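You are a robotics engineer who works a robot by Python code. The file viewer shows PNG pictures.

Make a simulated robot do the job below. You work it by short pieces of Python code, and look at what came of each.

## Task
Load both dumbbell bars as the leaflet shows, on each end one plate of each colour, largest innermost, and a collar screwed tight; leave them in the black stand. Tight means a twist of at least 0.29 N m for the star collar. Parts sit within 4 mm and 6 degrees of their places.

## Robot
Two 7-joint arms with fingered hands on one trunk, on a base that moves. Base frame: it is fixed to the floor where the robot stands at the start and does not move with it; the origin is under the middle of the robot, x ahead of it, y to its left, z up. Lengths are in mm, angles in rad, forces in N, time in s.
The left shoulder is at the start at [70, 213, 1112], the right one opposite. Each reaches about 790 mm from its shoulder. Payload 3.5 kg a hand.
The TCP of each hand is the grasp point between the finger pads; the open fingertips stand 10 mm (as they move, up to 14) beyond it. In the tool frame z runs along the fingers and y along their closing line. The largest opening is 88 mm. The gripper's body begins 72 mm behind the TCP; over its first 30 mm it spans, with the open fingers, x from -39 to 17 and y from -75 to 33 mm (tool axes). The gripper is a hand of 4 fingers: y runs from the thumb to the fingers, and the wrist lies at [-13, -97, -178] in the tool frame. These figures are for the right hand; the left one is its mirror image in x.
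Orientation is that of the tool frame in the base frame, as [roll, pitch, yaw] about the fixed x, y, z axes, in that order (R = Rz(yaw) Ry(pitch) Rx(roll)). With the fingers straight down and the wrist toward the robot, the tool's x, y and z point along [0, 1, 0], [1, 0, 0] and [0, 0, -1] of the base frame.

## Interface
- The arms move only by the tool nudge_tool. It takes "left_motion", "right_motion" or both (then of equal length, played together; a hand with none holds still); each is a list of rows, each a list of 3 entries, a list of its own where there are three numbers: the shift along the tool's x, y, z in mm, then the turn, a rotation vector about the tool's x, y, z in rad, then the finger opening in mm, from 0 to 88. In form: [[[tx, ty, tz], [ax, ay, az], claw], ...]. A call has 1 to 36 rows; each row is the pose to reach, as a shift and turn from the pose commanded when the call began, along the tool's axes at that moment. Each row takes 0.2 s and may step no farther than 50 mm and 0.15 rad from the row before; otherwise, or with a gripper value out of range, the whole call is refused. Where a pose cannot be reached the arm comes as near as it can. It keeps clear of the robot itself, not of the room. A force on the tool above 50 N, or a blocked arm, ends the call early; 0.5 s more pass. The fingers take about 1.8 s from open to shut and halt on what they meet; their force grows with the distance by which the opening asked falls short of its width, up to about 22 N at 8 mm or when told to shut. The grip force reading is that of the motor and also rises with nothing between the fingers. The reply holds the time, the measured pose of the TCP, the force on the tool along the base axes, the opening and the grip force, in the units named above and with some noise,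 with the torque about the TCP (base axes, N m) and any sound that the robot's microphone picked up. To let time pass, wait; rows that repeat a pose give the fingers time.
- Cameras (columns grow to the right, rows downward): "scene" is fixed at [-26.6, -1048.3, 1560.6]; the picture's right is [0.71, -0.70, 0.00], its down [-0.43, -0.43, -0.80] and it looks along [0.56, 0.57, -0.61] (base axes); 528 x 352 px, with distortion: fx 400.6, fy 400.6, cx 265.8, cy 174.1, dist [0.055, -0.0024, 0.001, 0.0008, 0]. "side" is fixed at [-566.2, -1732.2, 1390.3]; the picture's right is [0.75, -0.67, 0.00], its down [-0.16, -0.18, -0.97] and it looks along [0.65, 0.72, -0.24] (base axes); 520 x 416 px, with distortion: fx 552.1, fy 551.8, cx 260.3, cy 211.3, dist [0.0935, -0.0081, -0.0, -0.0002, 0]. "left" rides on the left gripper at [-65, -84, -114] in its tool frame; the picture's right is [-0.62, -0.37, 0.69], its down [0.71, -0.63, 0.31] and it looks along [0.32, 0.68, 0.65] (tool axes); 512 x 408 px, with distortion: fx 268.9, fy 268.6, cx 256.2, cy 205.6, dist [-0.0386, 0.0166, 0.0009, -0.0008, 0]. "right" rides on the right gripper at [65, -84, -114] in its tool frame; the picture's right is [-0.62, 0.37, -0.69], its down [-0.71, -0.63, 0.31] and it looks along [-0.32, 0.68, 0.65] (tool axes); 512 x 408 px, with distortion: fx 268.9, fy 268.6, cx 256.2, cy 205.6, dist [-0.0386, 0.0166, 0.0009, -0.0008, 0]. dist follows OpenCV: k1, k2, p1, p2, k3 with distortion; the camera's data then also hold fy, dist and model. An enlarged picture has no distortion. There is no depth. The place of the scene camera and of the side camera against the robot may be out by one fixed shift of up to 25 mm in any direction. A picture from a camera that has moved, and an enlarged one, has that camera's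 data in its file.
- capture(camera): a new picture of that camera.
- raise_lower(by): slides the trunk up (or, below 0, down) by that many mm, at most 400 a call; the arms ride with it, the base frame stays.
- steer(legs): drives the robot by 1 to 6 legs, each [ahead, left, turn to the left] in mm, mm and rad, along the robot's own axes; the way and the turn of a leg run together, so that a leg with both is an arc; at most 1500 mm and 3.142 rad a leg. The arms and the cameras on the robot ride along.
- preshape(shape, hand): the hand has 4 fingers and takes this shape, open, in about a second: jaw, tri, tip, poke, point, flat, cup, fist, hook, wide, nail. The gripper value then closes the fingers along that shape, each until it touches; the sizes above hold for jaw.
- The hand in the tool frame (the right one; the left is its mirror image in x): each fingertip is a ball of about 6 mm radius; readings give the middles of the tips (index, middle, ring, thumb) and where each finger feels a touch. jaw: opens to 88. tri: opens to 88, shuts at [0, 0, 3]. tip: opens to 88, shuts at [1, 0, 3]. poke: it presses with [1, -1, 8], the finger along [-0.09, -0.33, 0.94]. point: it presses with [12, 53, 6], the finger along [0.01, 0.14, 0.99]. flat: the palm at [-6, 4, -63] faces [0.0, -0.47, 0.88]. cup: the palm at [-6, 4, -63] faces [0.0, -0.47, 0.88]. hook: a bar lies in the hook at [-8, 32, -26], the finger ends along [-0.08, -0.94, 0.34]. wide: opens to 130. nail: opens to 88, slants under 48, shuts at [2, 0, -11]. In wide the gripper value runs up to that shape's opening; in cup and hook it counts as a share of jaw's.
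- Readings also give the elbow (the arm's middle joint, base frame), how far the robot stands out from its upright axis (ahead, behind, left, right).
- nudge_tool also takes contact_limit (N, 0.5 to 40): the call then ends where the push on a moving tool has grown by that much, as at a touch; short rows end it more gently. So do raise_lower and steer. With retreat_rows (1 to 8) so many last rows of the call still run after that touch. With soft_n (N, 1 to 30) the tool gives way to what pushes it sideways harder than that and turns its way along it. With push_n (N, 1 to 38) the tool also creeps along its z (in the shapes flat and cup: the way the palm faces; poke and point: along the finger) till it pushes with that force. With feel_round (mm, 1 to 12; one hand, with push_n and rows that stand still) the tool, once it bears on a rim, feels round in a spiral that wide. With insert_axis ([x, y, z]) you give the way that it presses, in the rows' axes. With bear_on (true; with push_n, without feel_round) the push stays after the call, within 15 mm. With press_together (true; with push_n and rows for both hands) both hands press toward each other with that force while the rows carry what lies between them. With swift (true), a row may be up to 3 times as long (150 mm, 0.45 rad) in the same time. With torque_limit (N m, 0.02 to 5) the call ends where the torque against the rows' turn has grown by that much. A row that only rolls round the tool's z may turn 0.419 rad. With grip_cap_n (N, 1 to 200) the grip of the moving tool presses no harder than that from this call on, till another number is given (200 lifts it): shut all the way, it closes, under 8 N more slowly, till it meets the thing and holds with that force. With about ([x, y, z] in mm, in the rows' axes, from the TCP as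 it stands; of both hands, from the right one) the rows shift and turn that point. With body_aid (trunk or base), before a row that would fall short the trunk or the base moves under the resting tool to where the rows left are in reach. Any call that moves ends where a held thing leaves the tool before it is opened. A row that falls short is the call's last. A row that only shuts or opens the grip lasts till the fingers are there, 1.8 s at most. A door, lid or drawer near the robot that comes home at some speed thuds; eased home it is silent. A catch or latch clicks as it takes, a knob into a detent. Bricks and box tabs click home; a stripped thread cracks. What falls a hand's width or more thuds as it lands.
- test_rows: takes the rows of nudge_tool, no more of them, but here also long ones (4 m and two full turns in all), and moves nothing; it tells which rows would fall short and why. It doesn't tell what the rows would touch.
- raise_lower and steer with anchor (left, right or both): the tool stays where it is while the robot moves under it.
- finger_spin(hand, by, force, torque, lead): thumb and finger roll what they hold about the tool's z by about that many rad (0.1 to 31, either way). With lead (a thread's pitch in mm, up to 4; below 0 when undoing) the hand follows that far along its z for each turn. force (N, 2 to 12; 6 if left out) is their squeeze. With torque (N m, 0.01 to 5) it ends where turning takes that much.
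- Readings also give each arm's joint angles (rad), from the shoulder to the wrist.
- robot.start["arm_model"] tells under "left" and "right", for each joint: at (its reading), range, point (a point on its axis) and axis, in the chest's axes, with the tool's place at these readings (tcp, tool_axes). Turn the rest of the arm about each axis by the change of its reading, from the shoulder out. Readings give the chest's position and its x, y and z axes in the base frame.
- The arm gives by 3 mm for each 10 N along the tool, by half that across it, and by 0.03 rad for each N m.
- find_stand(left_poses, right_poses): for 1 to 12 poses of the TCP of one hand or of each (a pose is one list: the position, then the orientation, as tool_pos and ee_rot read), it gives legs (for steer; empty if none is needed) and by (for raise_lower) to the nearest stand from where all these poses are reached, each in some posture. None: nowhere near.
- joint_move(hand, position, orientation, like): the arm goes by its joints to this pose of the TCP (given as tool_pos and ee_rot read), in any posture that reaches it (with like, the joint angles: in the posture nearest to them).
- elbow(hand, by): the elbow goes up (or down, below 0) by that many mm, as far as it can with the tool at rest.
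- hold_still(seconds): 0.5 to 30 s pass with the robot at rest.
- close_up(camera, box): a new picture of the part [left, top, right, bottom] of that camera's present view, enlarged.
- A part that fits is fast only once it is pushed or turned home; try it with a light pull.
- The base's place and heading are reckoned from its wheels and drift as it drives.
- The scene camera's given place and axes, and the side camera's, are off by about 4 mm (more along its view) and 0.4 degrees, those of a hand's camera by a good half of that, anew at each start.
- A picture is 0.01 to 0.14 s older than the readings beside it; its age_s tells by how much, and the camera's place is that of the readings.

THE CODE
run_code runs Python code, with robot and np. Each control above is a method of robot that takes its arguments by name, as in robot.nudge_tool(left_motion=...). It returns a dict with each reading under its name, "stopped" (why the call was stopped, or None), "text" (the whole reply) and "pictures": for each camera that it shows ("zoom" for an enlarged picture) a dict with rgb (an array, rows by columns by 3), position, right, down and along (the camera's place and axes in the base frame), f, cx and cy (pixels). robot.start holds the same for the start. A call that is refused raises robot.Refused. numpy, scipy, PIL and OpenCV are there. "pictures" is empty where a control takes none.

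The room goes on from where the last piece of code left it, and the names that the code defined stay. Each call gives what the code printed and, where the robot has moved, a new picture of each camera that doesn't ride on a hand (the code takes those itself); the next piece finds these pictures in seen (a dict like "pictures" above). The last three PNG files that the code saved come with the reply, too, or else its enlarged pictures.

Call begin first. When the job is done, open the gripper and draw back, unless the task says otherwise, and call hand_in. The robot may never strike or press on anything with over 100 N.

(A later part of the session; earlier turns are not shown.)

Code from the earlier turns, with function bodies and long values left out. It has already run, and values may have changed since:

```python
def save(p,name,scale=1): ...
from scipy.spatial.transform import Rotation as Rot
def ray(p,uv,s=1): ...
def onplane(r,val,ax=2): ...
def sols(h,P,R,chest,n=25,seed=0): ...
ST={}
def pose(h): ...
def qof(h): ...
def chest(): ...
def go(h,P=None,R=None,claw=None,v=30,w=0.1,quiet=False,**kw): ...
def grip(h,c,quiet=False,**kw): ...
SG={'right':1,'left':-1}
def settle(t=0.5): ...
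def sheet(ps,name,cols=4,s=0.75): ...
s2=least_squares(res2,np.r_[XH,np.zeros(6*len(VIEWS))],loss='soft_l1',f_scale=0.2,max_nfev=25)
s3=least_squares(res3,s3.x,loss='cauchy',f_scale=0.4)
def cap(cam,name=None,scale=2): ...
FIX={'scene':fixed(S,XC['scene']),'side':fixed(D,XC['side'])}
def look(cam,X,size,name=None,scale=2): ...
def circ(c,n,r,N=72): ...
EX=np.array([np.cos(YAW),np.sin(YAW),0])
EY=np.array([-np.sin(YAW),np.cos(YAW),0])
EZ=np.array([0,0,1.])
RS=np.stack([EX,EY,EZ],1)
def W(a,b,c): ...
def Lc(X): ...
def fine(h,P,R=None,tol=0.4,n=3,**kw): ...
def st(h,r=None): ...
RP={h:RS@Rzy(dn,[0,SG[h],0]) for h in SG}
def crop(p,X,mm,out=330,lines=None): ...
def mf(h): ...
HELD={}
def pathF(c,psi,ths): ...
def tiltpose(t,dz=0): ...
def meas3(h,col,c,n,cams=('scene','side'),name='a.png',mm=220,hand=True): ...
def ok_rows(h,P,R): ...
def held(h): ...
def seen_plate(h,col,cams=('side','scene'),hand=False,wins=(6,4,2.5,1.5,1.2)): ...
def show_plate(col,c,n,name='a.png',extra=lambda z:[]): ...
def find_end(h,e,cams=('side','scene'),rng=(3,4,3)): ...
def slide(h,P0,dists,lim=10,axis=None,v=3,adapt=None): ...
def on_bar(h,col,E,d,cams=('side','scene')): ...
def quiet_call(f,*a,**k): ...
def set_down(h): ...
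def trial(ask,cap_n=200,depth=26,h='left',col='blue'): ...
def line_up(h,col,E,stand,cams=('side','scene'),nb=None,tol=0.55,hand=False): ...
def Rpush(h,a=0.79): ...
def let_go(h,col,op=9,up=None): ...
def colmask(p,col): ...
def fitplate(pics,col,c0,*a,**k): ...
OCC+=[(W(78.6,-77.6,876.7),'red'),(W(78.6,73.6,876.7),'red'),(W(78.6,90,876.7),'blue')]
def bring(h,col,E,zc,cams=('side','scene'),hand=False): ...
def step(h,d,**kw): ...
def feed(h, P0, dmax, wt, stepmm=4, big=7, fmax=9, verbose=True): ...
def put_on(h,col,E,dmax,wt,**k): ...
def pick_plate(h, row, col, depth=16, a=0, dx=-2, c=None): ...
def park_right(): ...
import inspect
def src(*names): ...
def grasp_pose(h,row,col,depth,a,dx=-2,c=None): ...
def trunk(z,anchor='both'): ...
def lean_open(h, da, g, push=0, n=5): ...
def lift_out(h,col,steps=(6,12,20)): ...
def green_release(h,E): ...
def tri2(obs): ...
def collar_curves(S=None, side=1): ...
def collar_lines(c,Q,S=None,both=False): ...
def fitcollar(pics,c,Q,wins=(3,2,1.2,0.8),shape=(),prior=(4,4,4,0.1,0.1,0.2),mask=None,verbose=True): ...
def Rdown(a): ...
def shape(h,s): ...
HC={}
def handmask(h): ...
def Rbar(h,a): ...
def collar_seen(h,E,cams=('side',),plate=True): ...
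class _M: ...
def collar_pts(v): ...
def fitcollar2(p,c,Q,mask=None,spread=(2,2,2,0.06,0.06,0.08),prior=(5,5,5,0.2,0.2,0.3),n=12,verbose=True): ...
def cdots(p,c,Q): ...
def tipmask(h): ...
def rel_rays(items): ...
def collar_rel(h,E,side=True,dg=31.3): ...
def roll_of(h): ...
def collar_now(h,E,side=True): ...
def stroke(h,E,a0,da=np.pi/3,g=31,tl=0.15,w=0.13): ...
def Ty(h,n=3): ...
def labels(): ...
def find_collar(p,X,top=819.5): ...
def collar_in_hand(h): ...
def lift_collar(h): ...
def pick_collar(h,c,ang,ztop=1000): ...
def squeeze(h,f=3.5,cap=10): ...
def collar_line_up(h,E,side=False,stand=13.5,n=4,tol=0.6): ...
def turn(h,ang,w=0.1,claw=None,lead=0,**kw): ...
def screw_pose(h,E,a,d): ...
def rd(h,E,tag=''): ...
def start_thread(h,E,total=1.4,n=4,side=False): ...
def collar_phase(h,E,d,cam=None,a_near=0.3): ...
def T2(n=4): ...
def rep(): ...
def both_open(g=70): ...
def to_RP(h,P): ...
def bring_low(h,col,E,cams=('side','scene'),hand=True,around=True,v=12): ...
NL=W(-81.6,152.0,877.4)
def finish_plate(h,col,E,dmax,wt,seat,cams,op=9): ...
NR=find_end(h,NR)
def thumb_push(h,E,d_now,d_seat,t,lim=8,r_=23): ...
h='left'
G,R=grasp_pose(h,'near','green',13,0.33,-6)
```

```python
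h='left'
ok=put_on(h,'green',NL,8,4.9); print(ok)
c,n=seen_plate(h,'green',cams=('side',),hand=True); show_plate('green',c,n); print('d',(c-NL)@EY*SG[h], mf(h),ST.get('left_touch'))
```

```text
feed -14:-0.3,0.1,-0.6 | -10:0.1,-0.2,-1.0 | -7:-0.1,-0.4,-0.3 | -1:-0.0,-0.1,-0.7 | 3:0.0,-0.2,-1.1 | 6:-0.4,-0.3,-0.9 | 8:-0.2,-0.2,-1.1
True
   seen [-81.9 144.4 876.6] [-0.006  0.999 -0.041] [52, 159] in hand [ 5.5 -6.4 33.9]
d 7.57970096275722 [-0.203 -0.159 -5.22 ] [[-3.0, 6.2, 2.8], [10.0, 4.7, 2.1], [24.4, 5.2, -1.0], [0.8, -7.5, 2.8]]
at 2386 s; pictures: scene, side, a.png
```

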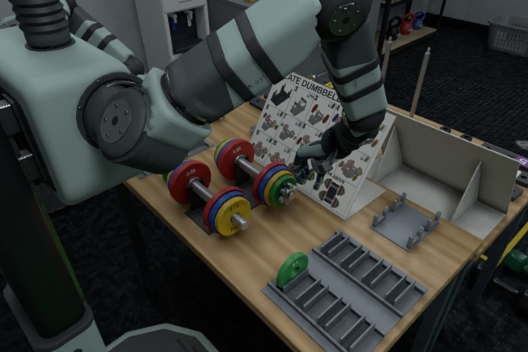

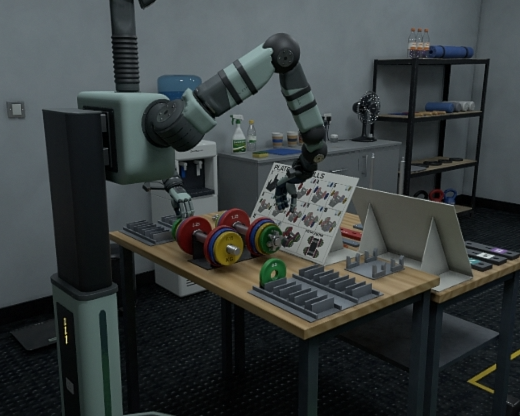

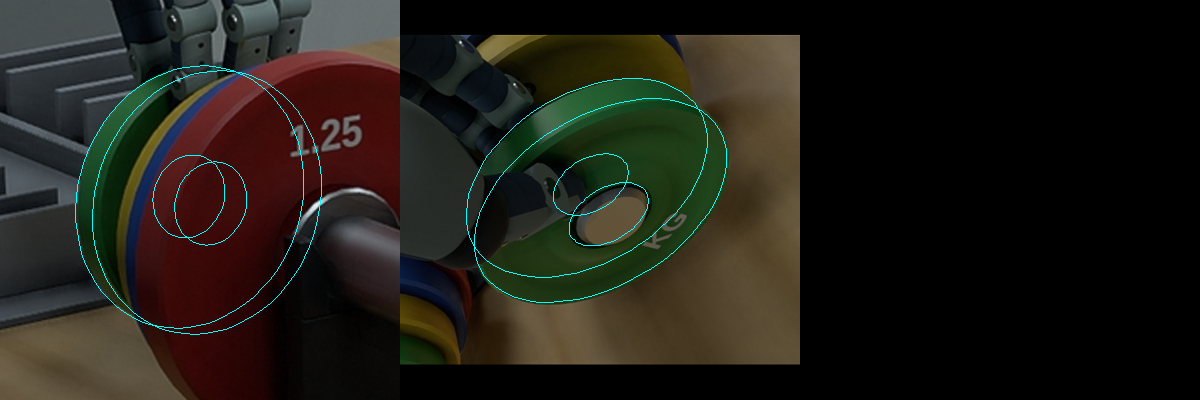

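```python
h='left'
feed(h,put_on.P0,9.5,4.9)
ok=green_release(h,NL); print(ok); p1=crop(green_release.pic,NL,150,400)
if ok:
    ok=thumb_push(h,NL,9,31,13.6,r_=24); print(ok); OCC.append((NL-EY*31.2,'green'))
go(h,W(-60,260,1020),RP[h],claw=32,quiet=True); settle()
sheet([p1,crop(look('side',NL,200),NL-EY*40,200,400),crop(look(h,NL,200),NL-EY*40,200,400)],'a.png',3,1)
```

```text
feed 8:-0.2,-0.2,-1.1 | 8:-0.3,1.5,-0.9 | 9:0.5,3.2,-0.3
   lean 0.31 F [0.7 1.1 0.1] gap 11.0 g 6.2 [[-4.9, 7.3, 2.2], [8.5, 5.9, 0.9], [22.7, 3.7, -0.5], [-0.3, -7.6, 3.7]]
   lean 0.46 F [-0.1  2.6  1.4] gap 16.4 g 0.2 [None, [9.9, 27.0, 2.1], None, [0.2, -11.1, 5.4]]
True
   push: tip d 9.7 (seat 17.2) r 24.2 F [ 0.6  1.8 -0.4]  [None, None, None, [-0.1, -47.2, 5.4]]
   push: tip d 18.8 (seat 17.2) r 24.1 F [0.1 5.2 0.1] stopped [None, None, None, [-0.8, -47.8, 3.7]]
True
at 2416 s; pictures: scene, side, a.png
```

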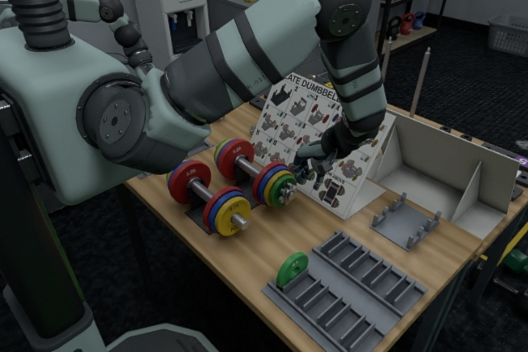

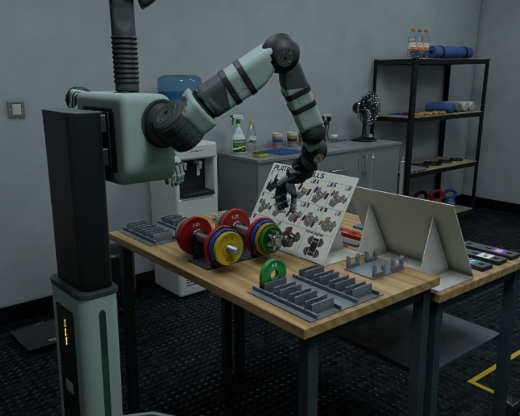

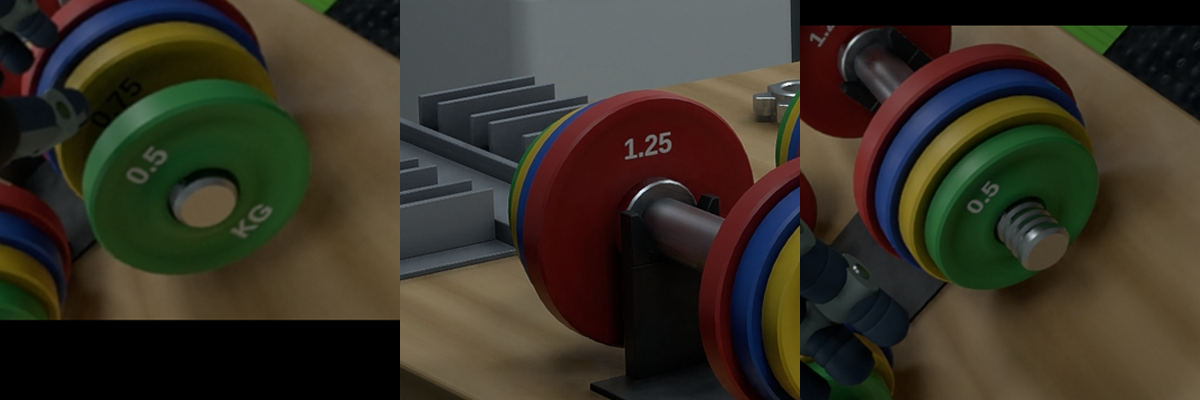

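```python
h='right'; NR=find_end(h,NR); G,R=grasp_pose(h,'near','green',13,0.33,-6)
if ok_rows(h,G,R):
    go(h,W(-80,-308,990),R,claw=32,quiet=True); settle()
    ok=pick_plate(h,'near','green',13,a=0.33,dx=-6); print(ok); st(h)
    if ok:
        lift_out(h,'green')
        if 44.4-HELD[h][0][2]+3>10:
            ok=bring_low(h,'green',NR,around=False); print(ok)
            if ok:
                ok=put_on(h,'green',NR,8,4.9); print(ok)
                c,n=seen_plate(h,'green',hand=True); print('d',(c-NR)@EY*SG[h], mf(h))
            c,n=held(h); show_plate('green',c,n,'b.png')
```

```text
end [ -79.8 -153.9  877.1] score 0.63
   touch [[6.6, 5.0, 1.5], [-9.1, 4.1, 2.6], [-22.8, 5.3, -1.1], [1.0, -10.4, 3.2]] g 22.2 F [ 0.3 -0.6  0.2]
   in hand [-7.1 -8.7 26.8] [-0.     0.947  0.32 ]
True
r P [ 409.6 -655.1  879.2] loc [ -80.7 -308.3  879.2] z [-0.007  0.32  -0.947] y [0.002 0.947 0.32 ] F [-0.6 -1.1  1.6] T [-0.09  0.03  0.04] gap 7.1 g 22.2 
    [-0.5 -0.6 -5.5] 6.8 [7.6, -8.5, -23.2, 0.7]
    [-0.1 -1.3 -4.7] 6.0 [9.7, -10.0, -22.9, 0.7]
    [-0.3  0.  -4.6] 6.1 [1.7, -10.0, -22.1, -0.5]
green  loc [ -74.4 -308.5  886.6] n [0.125 0.988 0.095] R 44.4 t 13.6 N [159] med 0.13
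   in hand [-6.1 -8.4 29.2] [-0.123  0.966  0.228]
   t 2436.1 in hand [-5.9 -8.4 29.1] [-0.125  0.968  0.217] N 159 gap 6.1 tips x [1.7, -10.0, -22.1, -0.5]
   t 2438.8 in hand [-5.1 -8.4 29.7] [-0.024  0.982  0.188] N 156 gap 5.7 tips x [4.5, -10.0, -23.9, -1.6]
   t 2441.6 in hand [-4.3 -7.6 28.9] [-0.081  0.981  0.179] N 162 gap 5.8 tips x [4.5, -9.2, -23.1, -0.2]
   seen [ -81.9 -184.6  877.6] [0.076 0.996 0.056] [169, 112, 163] in hand [-4.  -7.7 29.3]
   seen [ -79.  -167.3  876.7] [0.049 0.999 0.016] [172, 123, 160] in hand [-4.2 -7.6 29.3]
True
   feed -13:-0.2,0.2,-0.8 | -10:0.0,-0.1,-1.0 | -5:-0.0,0.1,-0.6 | -3:-0.4,-0.4,-0.2 | 4:-0.5,0.0,-0.6 | 7:0.0,-0.1,-0.3 | 8:-0.7,-0.0,-0.5
True
   seen [ -78.2 -145.6  876.5] [0.021 0.999 0.044] [170, 118, 158] in hand [-6.1 -7.  30. ]
d 8.30560415328723 [-0.672  0.029 -4.63 ]
at 2452 s; pictures: scene, side, a.png, b.png
```

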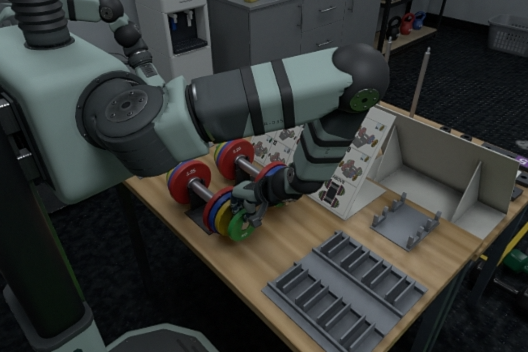

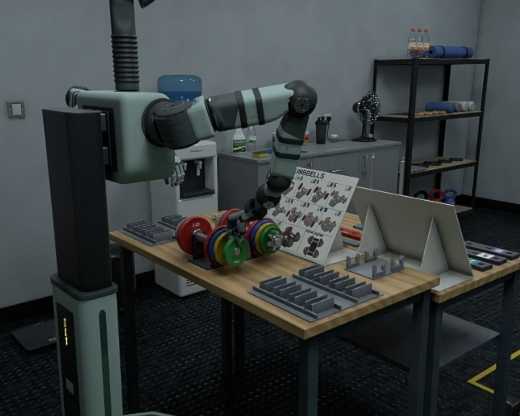

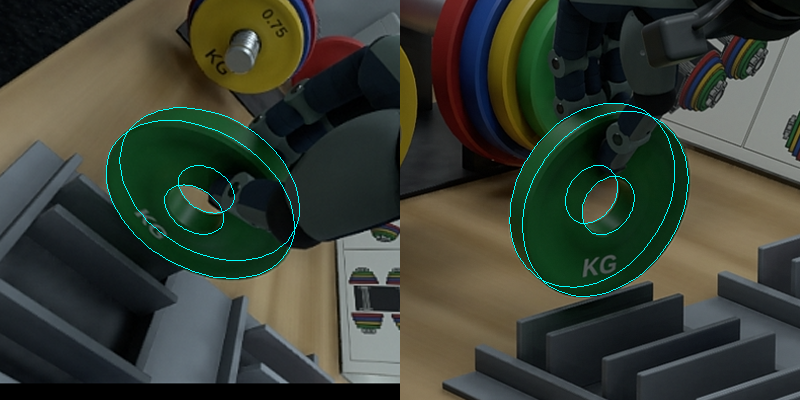

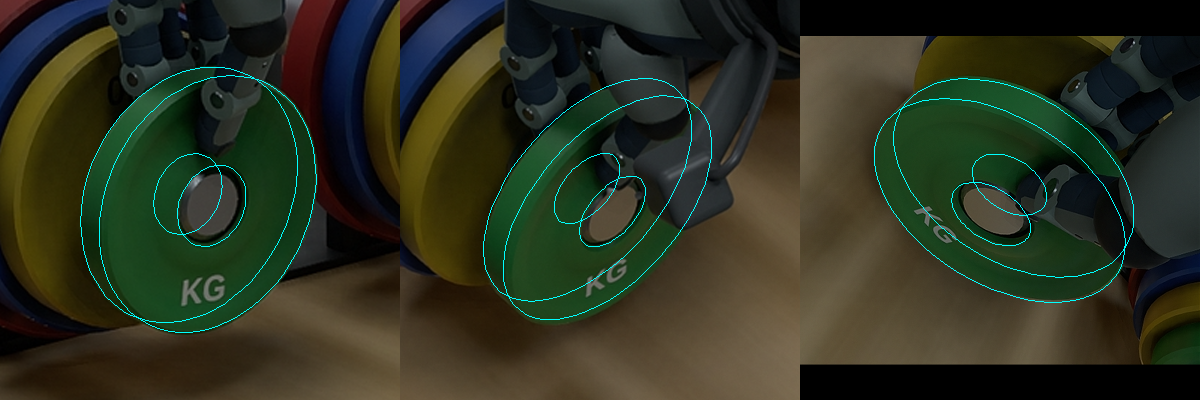

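```python
h='right'
ok=green_release(h,NR); print(ok)
c,n=on_bar(h,'green',NR,8); d=(c-NR)@EY*SG[h]
if ok and 2<d<16: ok=thumb_push(h,NR,d,31,13.6,r_=24); print(ok)
park_right(); settle()
c,n=on_bar(h,'green',NR,31); OCC.append((c,'green')); show_plate('green',c,n)
h='left'; shape(h,'tip')
P=W(190,330,1020); R=Rdown(np.radians(-31))
if ok_rows(h,P,R): go(h,P,R,claw=66,quiet=True); settle(); p=cap(h); save(p,'b.png',2)
```

```text
lean 0.29 F [-0.3  1.5  1.3] gap 12.1 g 6.7 [[5.6, 5.6, 1.8], [-9.4, 4.3, 1.8], [-22.1, 2.9, -0.7], [-1.2, -10.4, 3.4]]
   lean 0.44 F [ 0.1 -0.7 -0.3] gap 19.4 g 0.0 [None, None, None, [-0.6, -12.1, 5.1]]
True
   on bar green [ -80.1 -146.7  877. ] [ 0.058  0.998 -0.02 ] [177, 156] from end 7.2
   push: tip d 9.9 (seat 17.2) r 23.2 F [-0.4 -1.1 -0.5]  [None, None, None, [-0.2, -43.4, 5.0]]
   push: tip d 21.1 (seat 17.2) r 25.6 F [-0.3 -7.7  1.4]  [None, None, None, [1.3, -47.7, 2.8]]
True
   on bar green [ -80.4 -122.4  877.3] [-0.     1.    -0.024] [182, 166] from end 31.5
at 2487 s; pictures: scene, side, a.png, b.png
```

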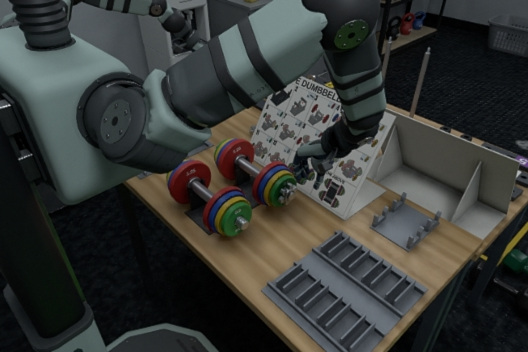

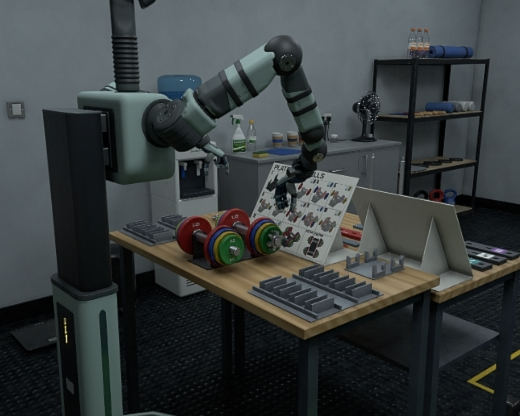

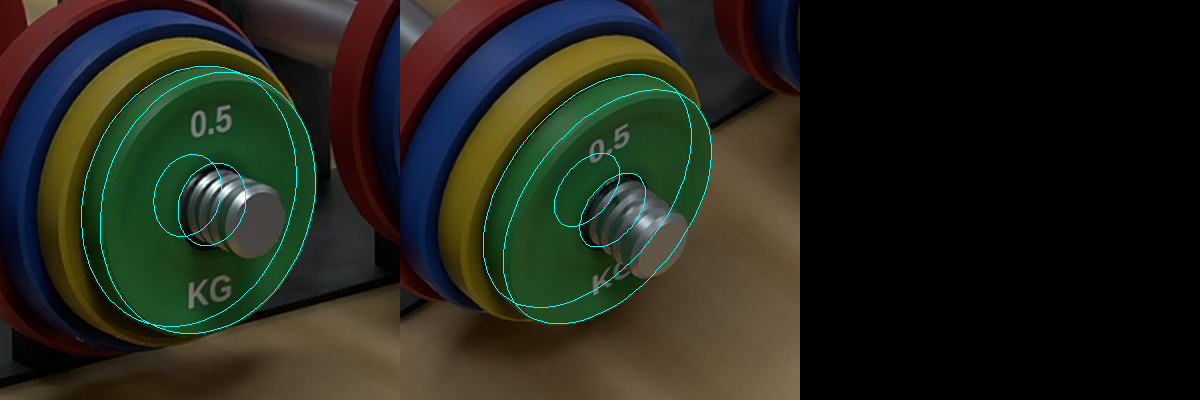

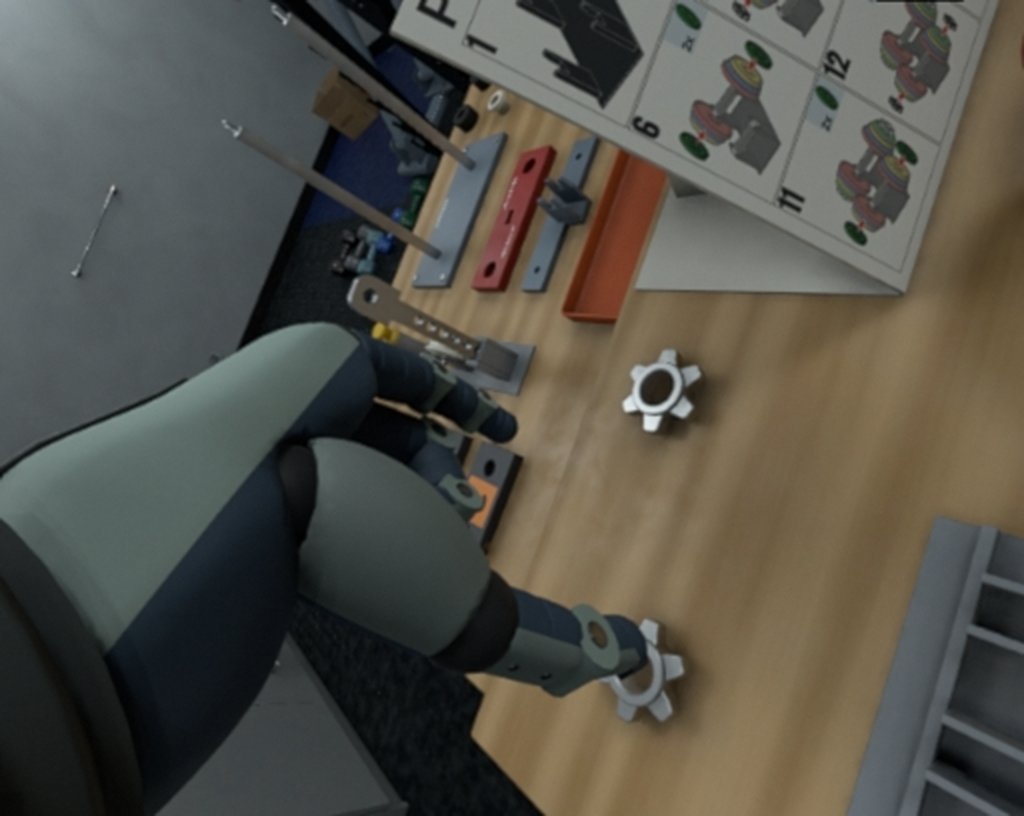

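```python
h='left'
XB=onplane(ray(p,(657,388),2),819.5); XC=onplane(ray(p,(637,668),2),819.5) if False else None
XD=onplane(ray(p,(637,668),2),819.5)
print(type(XC))
```

```text
<class 'NoneType'>
at 2487 s; pictures: none, as the robot has not moved
```

```python
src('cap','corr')
out=[]
for k,v in list(globals().items()):
    if k.startswith('_') or callable(v) or inspect.ismodule(v): continue
    if isinstance(v,np.ndarray): out.append(f'{k}:arr{v.shape}')
    elif isinstance(v,dict): out.append(f'{k}:dict{list(v.keys())[:4]}')
    elif isinstance(v,(list,tuple)): out.append(f'{k}:{type(v).__name__}{len(v)}')
    else: out.append(f'{k}:{type(v).__name__}')
print(' | '.join(out))
import linecache
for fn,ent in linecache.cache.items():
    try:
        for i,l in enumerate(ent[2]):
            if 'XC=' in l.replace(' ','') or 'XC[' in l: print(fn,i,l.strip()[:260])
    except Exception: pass
```

```text
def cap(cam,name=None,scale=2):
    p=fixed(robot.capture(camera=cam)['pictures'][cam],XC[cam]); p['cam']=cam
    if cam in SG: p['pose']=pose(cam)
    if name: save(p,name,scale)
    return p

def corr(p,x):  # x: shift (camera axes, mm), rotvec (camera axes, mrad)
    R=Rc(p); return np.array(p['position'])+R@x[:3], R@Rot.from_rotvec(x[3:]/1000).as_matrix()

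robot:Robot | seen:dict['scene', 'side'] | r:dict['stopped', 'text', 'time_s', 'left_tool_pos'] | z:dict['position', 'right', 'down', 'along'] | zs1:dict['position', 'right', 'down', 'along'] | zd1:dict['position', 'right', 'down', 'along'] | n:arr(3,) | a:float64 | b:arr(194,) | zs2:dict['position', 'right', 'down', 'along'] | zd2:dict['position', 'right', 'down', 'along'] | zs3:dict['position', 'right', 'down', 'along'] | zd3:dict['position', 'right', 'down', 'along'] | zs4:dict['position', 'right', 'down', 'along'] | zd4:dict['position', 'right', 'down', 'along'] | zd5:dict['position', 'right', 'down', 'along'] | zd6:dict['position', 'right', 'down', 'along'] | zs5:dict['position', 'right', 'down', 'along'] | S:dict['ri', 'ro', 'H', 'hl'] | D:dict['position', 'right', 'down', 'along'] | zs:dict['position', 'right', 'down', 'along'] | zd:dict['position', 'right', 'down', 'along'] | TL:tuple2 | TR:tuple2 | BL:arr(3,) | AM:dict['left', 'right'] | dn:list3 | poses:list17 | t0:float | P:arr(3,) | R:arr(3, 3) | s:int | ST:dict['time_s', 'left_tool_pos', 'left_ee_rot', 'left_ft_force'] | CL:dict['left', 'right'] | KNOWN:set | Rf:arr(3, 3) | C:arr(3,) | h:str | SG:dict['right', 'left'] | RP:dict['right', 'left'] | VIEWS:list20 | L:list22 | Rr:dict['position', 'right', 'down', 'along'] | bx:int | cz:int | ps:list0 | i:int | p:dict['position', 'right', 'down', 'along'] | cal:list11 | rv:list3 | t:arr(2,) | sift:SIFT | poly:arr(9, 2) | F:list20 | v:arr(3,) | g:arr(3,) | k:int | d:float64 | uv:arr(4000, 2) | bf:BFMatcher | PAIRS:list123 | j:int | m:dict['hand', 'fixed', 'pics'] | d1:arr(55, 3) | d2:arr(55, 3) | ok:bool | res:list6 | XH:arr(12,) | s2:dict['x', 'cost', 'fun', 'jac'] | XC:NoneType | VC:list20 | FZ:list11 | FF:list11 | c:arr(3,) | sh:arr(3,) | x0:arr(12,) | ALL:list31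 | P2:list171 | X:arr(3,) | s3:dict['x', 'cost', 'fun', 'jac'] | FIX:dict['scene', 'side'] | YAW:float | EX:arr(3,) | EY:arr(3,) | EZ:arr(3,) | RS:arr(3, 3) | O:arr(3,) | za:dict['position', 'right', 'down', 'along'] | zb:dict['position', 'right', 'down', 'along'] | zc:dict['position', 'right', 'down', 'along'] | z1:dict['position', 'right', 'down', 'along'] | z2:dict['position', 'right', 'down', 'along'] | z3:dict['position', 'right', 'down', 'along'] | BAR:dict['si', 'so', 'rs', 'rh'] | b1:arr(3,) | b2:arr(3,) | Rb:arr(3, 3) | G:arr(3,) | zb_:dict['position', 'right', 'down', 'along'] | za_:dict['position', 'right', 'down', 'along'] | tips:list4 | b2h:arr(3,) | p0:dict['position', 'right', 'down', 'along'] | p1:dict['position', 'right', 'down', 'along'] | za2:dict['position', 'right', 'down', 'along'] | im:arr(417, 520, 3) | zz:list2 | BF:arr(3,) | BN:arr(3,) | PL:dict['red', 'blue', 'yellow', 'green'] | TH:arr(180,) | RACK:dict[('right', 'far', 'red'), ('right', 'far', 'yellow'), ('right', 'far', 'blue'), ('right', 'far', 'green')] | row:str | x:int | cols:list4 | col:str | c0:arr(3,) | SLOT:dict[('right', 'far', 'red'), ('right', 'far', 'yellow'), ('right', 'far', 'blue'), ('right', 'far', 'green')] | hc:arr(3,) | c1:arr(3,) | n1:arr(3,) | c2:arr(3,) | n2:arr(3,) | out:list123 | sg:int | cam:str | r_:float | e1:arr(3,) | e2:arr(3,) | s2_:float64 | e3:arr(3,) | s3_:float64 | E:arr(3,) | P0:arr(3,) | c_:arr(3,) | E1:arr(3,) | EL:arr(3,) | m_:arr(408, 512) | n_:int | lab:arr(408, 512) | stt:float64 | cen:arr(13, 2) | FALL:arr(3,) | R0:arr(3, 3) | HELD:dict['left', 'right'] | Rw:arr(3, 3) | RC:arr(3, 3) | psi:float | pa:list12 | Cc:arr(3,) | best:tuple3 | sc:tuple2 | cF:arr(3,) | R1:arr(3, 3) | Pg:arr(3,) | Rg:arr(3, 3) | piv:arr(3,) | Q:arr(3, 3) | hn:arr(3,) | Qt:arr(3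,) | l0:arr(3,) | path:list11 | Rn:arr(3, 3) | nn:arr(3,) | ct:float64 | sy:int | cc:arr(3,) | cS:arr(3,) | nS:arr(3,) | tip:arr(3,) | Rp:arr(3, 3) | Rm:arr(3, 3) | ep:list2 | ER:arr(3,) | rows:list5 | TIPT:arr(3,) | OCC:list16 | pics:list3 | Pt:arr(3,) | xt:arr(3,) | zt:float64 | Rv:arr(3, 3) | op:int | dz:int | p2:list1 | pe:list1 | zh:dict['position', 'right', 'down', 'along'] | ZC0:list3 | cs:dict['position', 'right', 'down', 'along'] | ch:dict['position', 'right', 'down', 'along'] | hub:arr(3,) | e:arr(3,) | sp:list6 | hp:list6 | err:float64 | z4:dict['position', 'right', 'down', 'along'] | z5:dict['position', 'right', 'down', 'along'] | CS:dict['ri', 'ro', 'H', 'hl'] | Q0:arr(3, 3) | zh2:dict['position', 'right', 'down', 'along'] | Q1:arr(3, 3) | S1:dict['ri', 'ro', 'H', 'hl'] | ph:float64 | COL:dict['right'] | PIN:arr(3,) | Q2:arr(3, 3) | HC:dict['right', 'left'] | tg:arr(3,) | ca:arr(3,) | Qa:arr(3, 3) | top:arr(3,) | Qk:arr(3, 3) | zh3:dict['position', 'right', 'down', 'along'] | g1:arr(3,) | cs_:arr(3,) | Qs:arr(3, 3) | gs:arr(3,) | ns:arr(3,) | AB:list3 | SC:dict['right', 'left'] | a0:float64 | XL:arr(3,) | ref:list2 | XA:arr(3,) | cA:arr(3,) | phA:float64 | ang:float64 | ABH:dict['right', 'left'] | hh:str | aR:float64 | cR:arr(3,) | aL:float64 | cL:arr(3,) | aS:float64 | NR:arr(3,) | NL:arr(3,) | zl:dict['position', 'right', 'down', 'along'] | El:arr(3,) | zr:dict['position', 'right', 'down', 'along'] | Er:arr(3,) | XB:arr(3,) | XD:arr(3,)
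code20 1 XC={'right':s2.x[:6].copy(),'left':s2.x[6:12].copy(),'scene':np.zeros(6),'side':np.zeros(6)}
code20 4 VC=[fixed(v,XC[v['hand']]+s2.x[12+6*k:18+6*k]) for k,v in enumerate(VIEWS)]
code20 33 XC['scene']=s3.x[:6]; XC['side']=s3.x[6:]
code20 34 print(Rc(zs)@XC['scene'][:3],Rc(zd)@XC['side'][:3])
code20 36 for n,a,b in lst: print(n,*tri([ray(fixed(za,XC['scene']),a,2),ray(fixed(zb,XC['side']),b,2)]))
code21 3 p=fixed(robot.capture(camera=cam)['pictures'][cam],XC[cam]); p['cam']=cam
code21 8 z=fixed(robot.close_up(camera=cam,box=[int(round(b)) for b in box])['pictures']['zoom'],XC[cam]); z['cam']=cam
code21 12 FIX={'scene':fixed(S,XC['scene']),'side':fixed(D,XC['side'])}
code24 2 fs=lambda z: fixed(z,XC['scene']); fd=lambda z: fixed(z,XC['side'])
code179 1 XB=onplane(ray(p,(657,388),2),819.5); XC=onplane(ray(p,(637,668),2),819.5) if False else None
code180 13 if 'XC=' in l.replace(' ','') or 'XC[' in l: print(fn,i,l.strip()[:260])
at 2487 s; pictures: none, as the robot has not moved
```

```python
XC={'right':s2.x[:6].copy(),'left':s2.x[6:12].copy(),'scene':s3.x[:6].copy(),'side':s3.x[6:].copy()}
for cam in ('scene','side'):
    q=cap(cam); print(cam,np.abs(q['position']-FIX[cam]['position']).max().round(3),np.abs(q['along']-FIX[cam]['along']).max().round(5))
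q=cap('left'); print('left',(q['position']-p['position']).round(2),(q['along']-p['along']).round(4),{k:v.round(1) for k,v in XC.items()})
h='left'
cB,phB=find_collar(look(h,XB,110),XB); p1=find_collar.pic
cD,phD=find_collar(look(h,XD,110),XD); sheet([p1,find_collar.pic],'a.png',2,1)
C=chest()[0]; print(C)
for nm,c,ph in (('B',cB,phB),('D',cD,phD)):
    for k in (-1,0,1):
        ang=ph-np.pi/6+k*np.pi/3; R=Rdown(ang)
        print(nm,np.degrees(ang).round(0),[(dz,[round(float(s[0]),2) for s in sols(h,c+EZ*4,R,C-EZ*dz,n=8)[:1]]) for dz in (0,60,120)])
for pt in ((0,-215),(0,-230)):
    for hh in ('left','right'):
        for ang in (-90,-60,-30,0,30):
            print(pt,hh,ang,[(dz,[(round(float(s[0]),2),Lc(s[2]).round(0).tolist()) for s in sols(hh,W(*pt,813),Rdown(np.radians(ang)),C-EZ*dz,n=8)[:1]]) for dz in (0,100)])
    break
```

```text
scene 0.1 0.0
side 0.1 0.0
left [0. 0. 0.] [0. 0. 0.] {'right': array([-0.9,  0.3, -1.1, -3.6,  2. , -4.2]), 'left': array([ 0.4,  0.1,  0.4, -0.7, -0. , -2.2]), 'scene': array([-24.7,  -4.5,  11.6,  -0.2,   4.6,   2. ]), 'side': array([-25.6,  -0.9,  12.4,   4. ,   4.2,   0.2])}
   collar at [309.3 239.9 809.8] lobe at 35.7 deg, score 0.70
   collar at [257.2 417.5 809.8] lobe at 33.1 deg, score 0.59
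[ 119.5 -351.5 1265.3]
B -54.0 [(0, []), (60, []), (120, [])]
B 6.0 [(0, []), (60, [0.43]), (120, [0.67])]
B 66.0 [(0, []), (60, []), (120, [])]
D -57.0 [(0, []), (60, []), (120, [])]
D 3.0 [(0, []), (60, [0.6]), (120, [0.84])]
D 63.0 [(0, []), (60, [0.25]), (120, [0.47])]
(0, -215) left -90 [(0, [(0.17, [-81.0, 114.0, 1123.0])]), (100, [(0.25, [-53.0, 138.0, 1069.0])])]
(0, -215) left -60 [(0, [(0.27, [-118.0, 141.0, 1062.0])]), (100, [(0.27, [-68.0, 144.0, 1031.0])])]
(0, -215) left -30 [(0, [(0.22, [-139.0, 126.0, 1048.0])]), (100, [(0.17, [-117.0, 114.0, 973.0])])]
(0, -215) left 0 [(0, [(0.05, [-170.0, 77.0, 1045.0])]), (100, [(0.08, [-144.0, 87.0, 960.0])])]
(0, -215) left 30 [(0, []), (100, [])]
(0, -215) right -90 [(0, [(0.05, [-16.0, -227.0, 1210.0])]), (100, [(0.07, [-55.0, -111.0, 1271.0])])]
(0, -215) right -60 [(0, [(0.17, [-205.0, -388.0, 1040.0])]), (100, [(0.05, [-57.0, -106.0, 1270.0])])]
(0, -215) right -30 [(0, [(0.46, [-217.0, -429.0, 1070.0])]), (100, [(0.19, [-133.0, -434.0, 1045.0])])]
(0, -215) right 0 [(0, [(0.42, [-105.0, -434.0, 1202.0])]), (100, [(0.16, [-172.0, -463.0, 1049.0])])]
(0, -215) right 30 [(0, [(0.51, [-27.0, -325.0, 1264.0])]), (100, [(0.24, [-20.0, -208.0, 1238.0])])]
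at 2487 s; pictures: a.png
```

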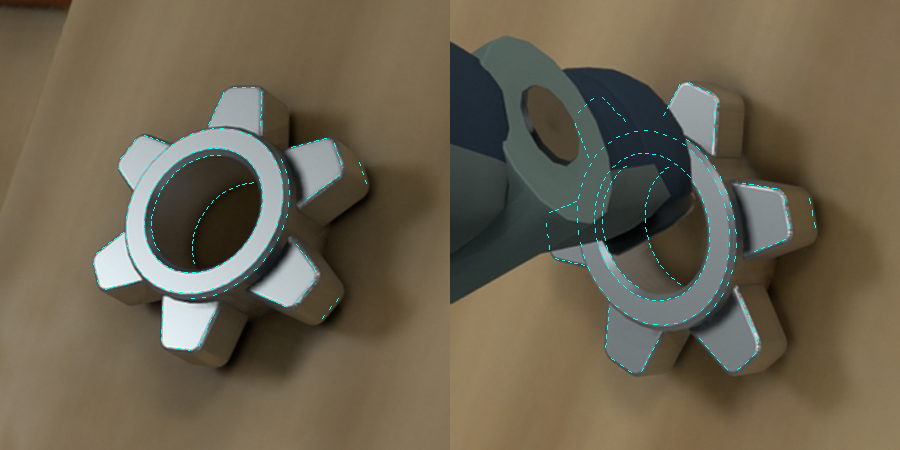

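```python
h='left'
trunk(1150)
RB=Rot.from_rotvec(-0.3*EX).as_matrix()@Rdown(np.radians(5.7)); pin=np.array([0,-1.2,2.7]); GB=cB.copy(); GB[2]=811.5; GB=GB-RB@pin
print(Lc(GB).round(1),'camera',Lc(GB+RB@np.array([-69,-93,-123])).round(0),'wrist',Lc(GB+RB@np.array([13,-97,-178])).round(0))
up=GB+EZ*50
if ok_rows(h,GB,RB):
    go(h,GB+EZ*150-EX*30+EY*30,RB,claw=66,v=20,quiet=True); settle()
    r=go(h,up,RB,v=10,contact_limit=4,quiet=True); settle(); st(h); print(Lc(ST[h+'_elbow']).round(0))
    cB,phB=find_collar(look(h,cB,110),cB)
    X=pose(h)[0]+EZ*60
    sheet([find_collar.pic,cap(h),crop(look('scene',X,330),X,330,450)],'a.png',3,1)
```

```text
trunk [ 119. -351. 1150.] None elbows [363.3, 75.3, 1249.9] [288.8, -738.0, 1367.1]
[310.5 240.8 814. ] camera [225. 203. 955.] wrist [213. 297. 983.]
l P [ 827.9 -123.   866.4] loc [312.7 242.4 866.4] z [ 0.001 -0.296 -0.955] y [ 0.995  0.099 -0.029] F [ 1.  -0.4 -0.6] T [ 0.04 -0.03 -0.03] gap 66.6 g 0.0 
[ -54.  314. 1151.]
   collar at [307.  239.3 809.8] lobe at 35.7 deg, score 0.71
at 2499 s; pictures: scene, side, a.png
```

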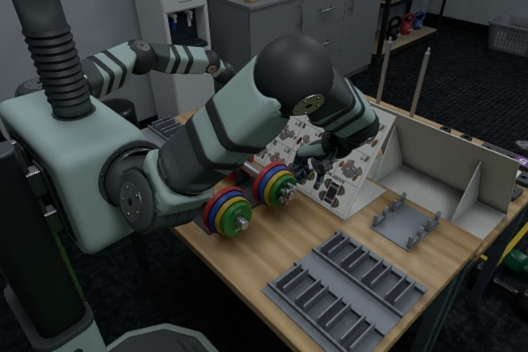

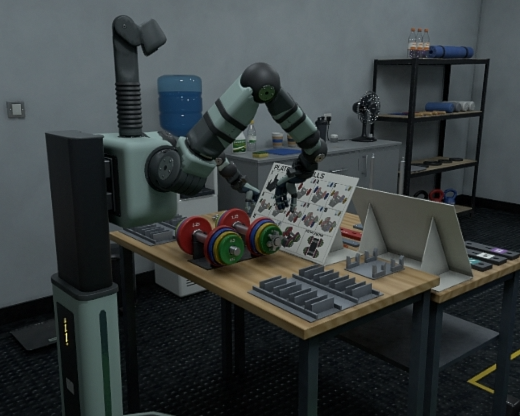

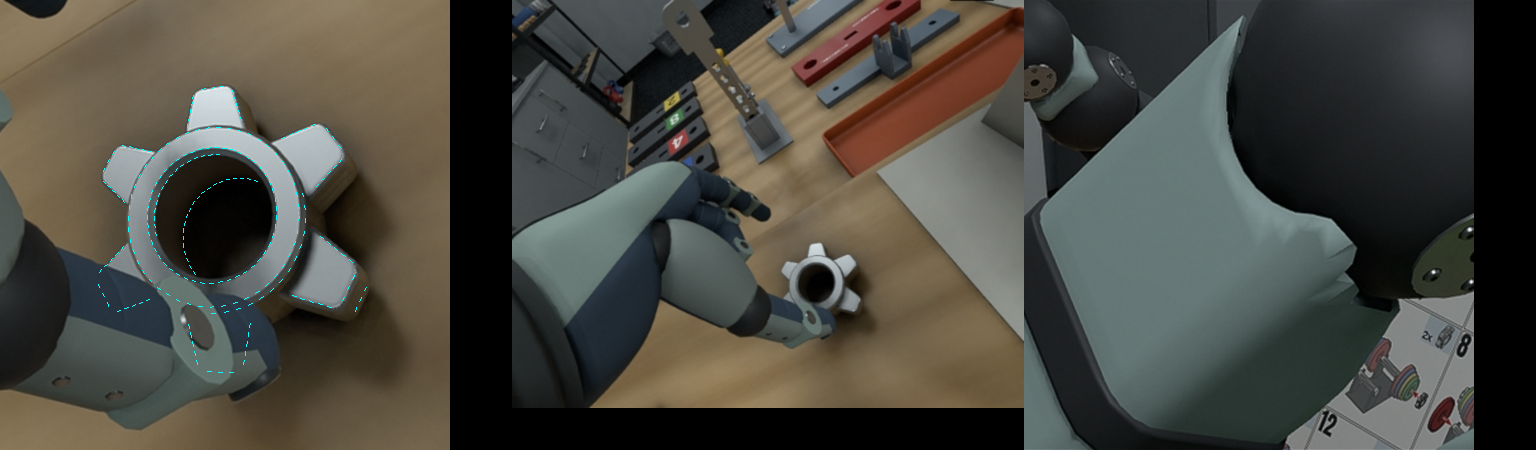

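```python
h='left'
GB=cB.copy(); GB[2]=811; GB=GB-RB@pin
r=go(h,GB,RB,v=6,contact_limit=3,quiet=True); settle()
if not r['stopped']:
    quiet_call(fine,h,GB,RB,tol=1.0,n=2,contact_limit=3); st(h)
    if squeeze(h):
        z0=pose(h)[0][2]
        go(h,pose(h)[0]+EZ*9,v=4,quiet=True); settle(); print(mf(h).round(1),ST[h+'_grasp_force'],ST[h+'_finger_gap'])
        P,R=pose(h); HC[h]=(R.T@(cB+EZ*9-P),R.T@RS@Rot.from_rotvec([0,0,phB]).as_matrix()); c,Q=collar_in_hand(h); p1=collar_in_hand.pic
        go(h,pose(h)[0]+W(205,280,0)-W(*Lc(c)[:2],0),v=12,quiet=True,contact_limit=5); settle(); c,Q=collar_in_hand(h); p2=collar_in_hand.pic
        sheet([p1,p2],'a.png',2,1); print(z0,pose(h)[0][2])
```

```text
l P [ 822.8 -126.5  813.4] loc [307.7 238.7 813.4] z [-0.001 -0.292 -0.956] y [ 0.996  0.089 -0.028] F [-1.  -0.4  0.4] T [ 0.02  0.03 -0.01] gap 66.6 g 0.1 
   36.7 4.3 [0.4, 24.2, 3.4] [-0.5, -24.9, 2.6] [[-1.4, 20.2, 3.2], None, None, [-0.1, -21.2, 2.6]] [0.1 0.1 0. ]
[ 0.1  0.  -1.3] 10.3 33.6
   collar in hand [-0.4 -2.3  4. ] axis [-0.266 -0.017 -0.964] lobe 61.0 q 0.70 loc [307.  237.6 819.4] [0.009 0.025 1.   ]
   collar in hand [-0.6 -1.5  2.3] axis [-0.269 -0.012 -0.963] lobe 61.5 q 0.67 loc [204.2 279.7 820.7] [0.014 0.026 1.   ]
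813.3 822.7
at 2515 s; pictures: scene, side, a.png
```

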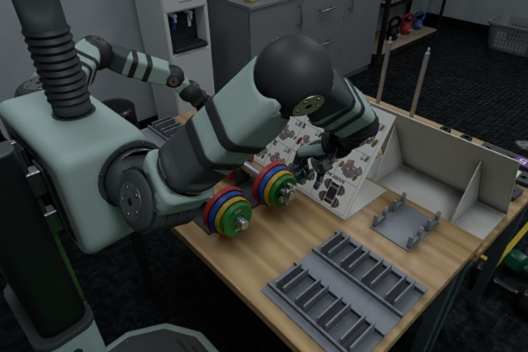

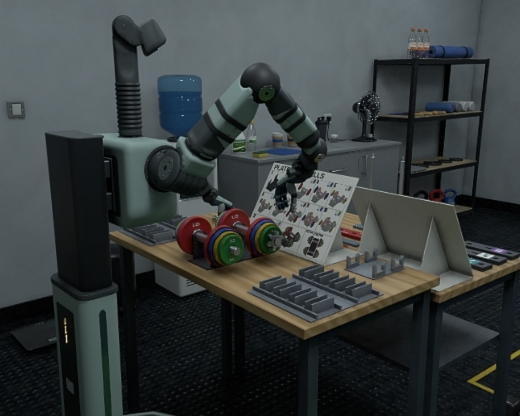

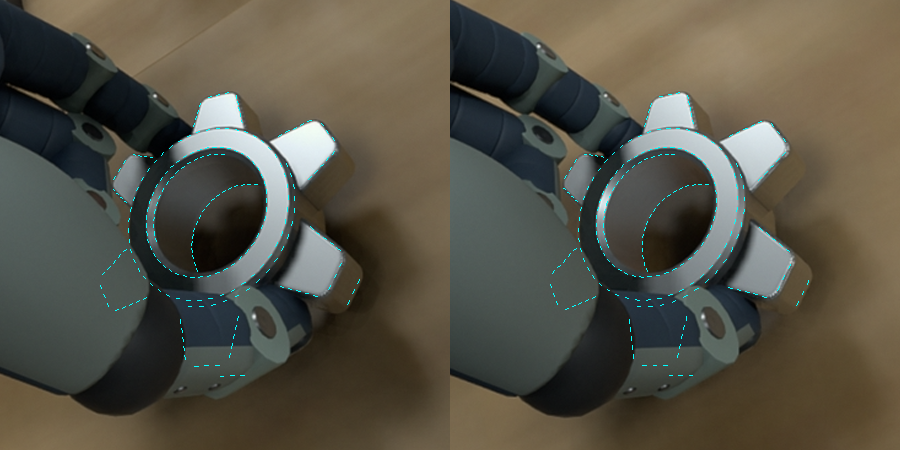

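```python
h='left'
P,R=pose(h); go(h,P,Rot.from_rotvec(-0.45*EZ).as_matrix()@R,w=0.08,quiet=True); settle()
for i in range(7):
    r=step(h,-EZ*(4 if i==0 else 2),contact_limit=3); settle()
    if mf(h)[2]>0.2 or r['stopped']: break
print(pose(h)[0][2],mf(h).round(1))
grip(h,66,quiet=True); settle(); go(h,pose(h)[0]+EZ*50,v=8,quiet=True); settle()
cB,phB=find_collar(look(h,W(205,280,810),110),W(205,280,810)); save(find_collar.pic,'c.png')
print(pick_collar(h,cD,np.radians(3),ztop=900))
```

```text
814.0 [ 0.1 -0.5  0.3]
   collar at [201.7 280.2 809.4] lobe at 9.1 deg, score 0.62
   collar at [256.9 416.8 809.8] lobe at 32.6 deg, score 0.50
   33.5 8.9 [0.0, 22.3, 2.8] [0.3, -25.1, 2.8] [[1.7, 19.2, 3.4], None, None, [-0.4, -21.9, 3.2]] [-0.  -0.3 -0.1]
   collar in hand [-0.3 -3.9  2.1] axis [-0.013  0.005 -1.   ] lobe 119.5 q 0.50 loc [254.5 416.7 836.6] [ 0.007 -0.009  1.   ]
   F [ 0.  -0.2 -1.6] 10.2
True
at 2545 s; pictures: scene, side, c.png, b.png, a.png
```

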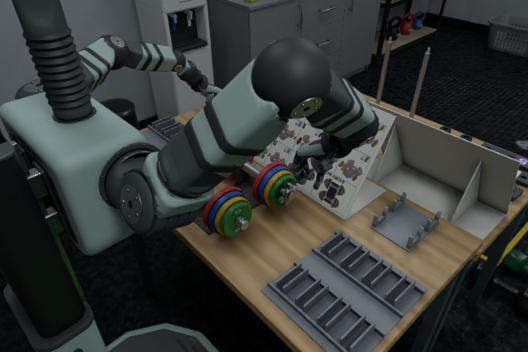

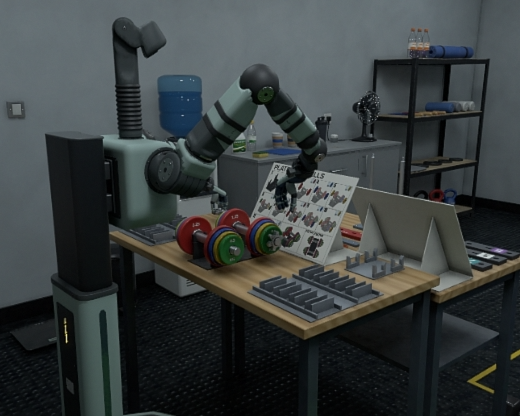

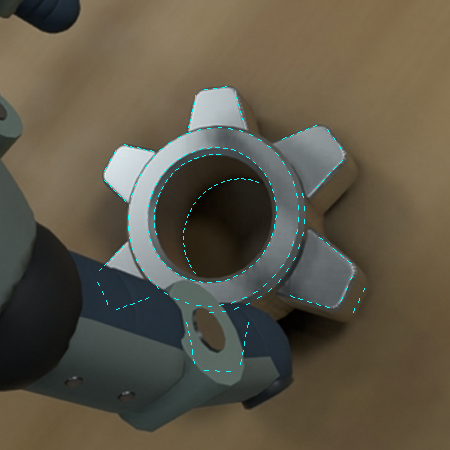

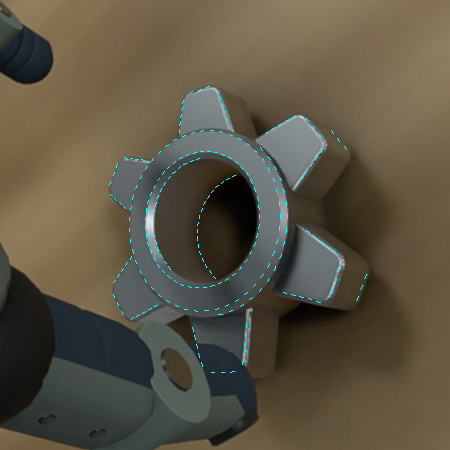

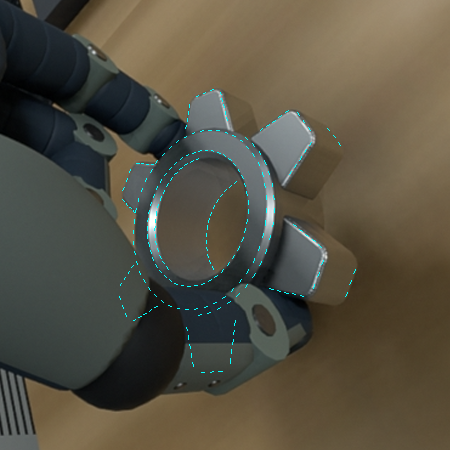

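```python
h='left'
go(h,[*pose(h)[0][:2],960],v=12,quiet=True); go(h,W(90,260,1000),Rdown(np.radians(-27)),v=15,quiet=True); settle()
trunk(1260)
go(h,W(50,215,1020),Rbar(h,0.7),v=15,w=0.07,quiet=True); settle(); print(qof(h)); collar_in_hand(h)
HO=W(30,0,1025); RL=Rbar('left',-0.2); RR=Rbar('right',-0.2+np.pi/3)
PLh=HO-RL@np.array([0,-1.2,3.5])
if ok_rows(h,PLh,RL): go(h,PLh,RL,v=15,w=0.07,quiet=True); settle(); st(h); print(qof(h),Lc(ST[h+'_elbow']).round(0))
h='right'; shape(h,'tip')
go(h,W(30,-240,1020),Rdown(0.47),claw=70,quiet=True); go(h,W(30,-200,1025),RR,v=15,w=0.08,quiet=True); settle(); print(qof(h),Lc(ST[h+'_elbow']).round(0))
PRh=HO-RR@np.array([0,-3.2,4.2]); print(ok_rows(h,PRh-EY*40,RR),ok_rows(h,PRh,RR))
sheet([cap('left'),cap('right')],'a.png',2,1)
```

```text
trunk [ 119. -352. 1258.] None elbows [326.4, 116.6, 1319.2] [353.0, -743.8, 1425.5]
[ 1.705  1.381  0.876  1.866  0.122 -0.541  0.253]
   collar in hand [ 0.1 -2.4  3.5] axis [ 0.001  0.01  -1.   ] lobe 119.8 q 0.50 loc [  46.8  212.4 1020.6] [ 0.008  1.    -0.008]
l P [ 534.5 -351.4 1024. ] loc [  30.1    0.8 1024. ] z [ 0.002 -1.    -0.004] y [-0.192  0.004 -0.981] F [ 0.7 -0.3 -1.5] T [-0.04 -0.01  0.  ] gap 32.9 g 9.7 
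[ 1.669  0.791  1.084  1.925  0.356 -0.45   1.328] [-109.  396. 1265.]
[ 2.211  1.286  0.087  2.089 -0.325 -0.311  0.206] [-217. -512. 1286.]
True True
at 2582 s; pictures: scene, side, a.png
```

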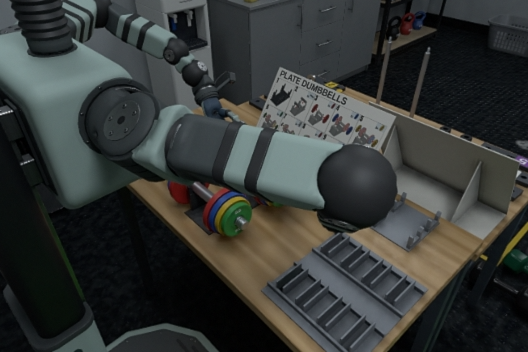

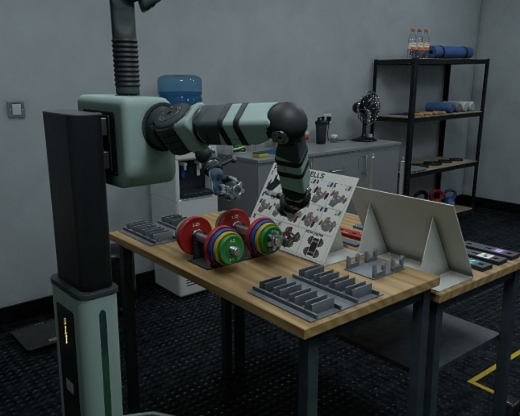

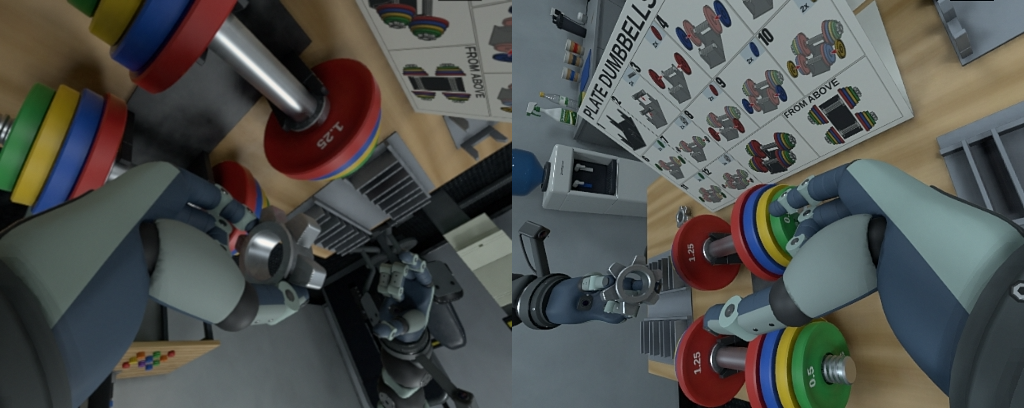

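```python
h='right'
r=go(h,PRh-EY*35,RR,claw=68,v=12,contact_limit=4,quiet=True); settle()
a,c=collar_phase(h,HO,0,a_near=0.85); p1=collar_phase.pic
P,R=pose(h); print('in right hand',(R.T@(c-P)).round(1))
d=c-collar_phase.pic['position']; d/=np.linalg.norm(d); c=c-2*d
cl,Ql=collar_in_hand('left')
RR=Rbar(h,a); PRh=c-RR@np.array([1.0,-3.2,3.8]); print(Lc(PRh).round(1))
r=go(h,PRh-EY*16,RR,v=5,contact_limit=3,quiet=True); settle()
a2,c2=collar_phase(h,HO,0,a_near=0.85); P,R=pose(h); print('in right hand',(R.T@(c2-P)).round(1))
sheet([p1,collar_phase.pic,crop(look('side',HO,130),HO,130,450)],'a.png',3,1)
```

```text
collar [ 2.6 -1.5 -1.5] notch at a 0.845 score 0.53
in right hand [ 0.8  0.6 37.7]
   collar in hand [-1.9 -3.1  3.6] axis [ 0.014  0.012 -1.   ] lobe 119.7 q 0.55 loc [  32.2   -1.4 1025.4] [-0.016  1.    -0.006]
[  34.1   -7.  1021.8]
   collar [ 2.4 -2.  -2.1] notch at a 0.861 score 0.52
in right hand [-0.4 -2.9 21.6]
at 2592 s; pictures: scene, side, a.png
```

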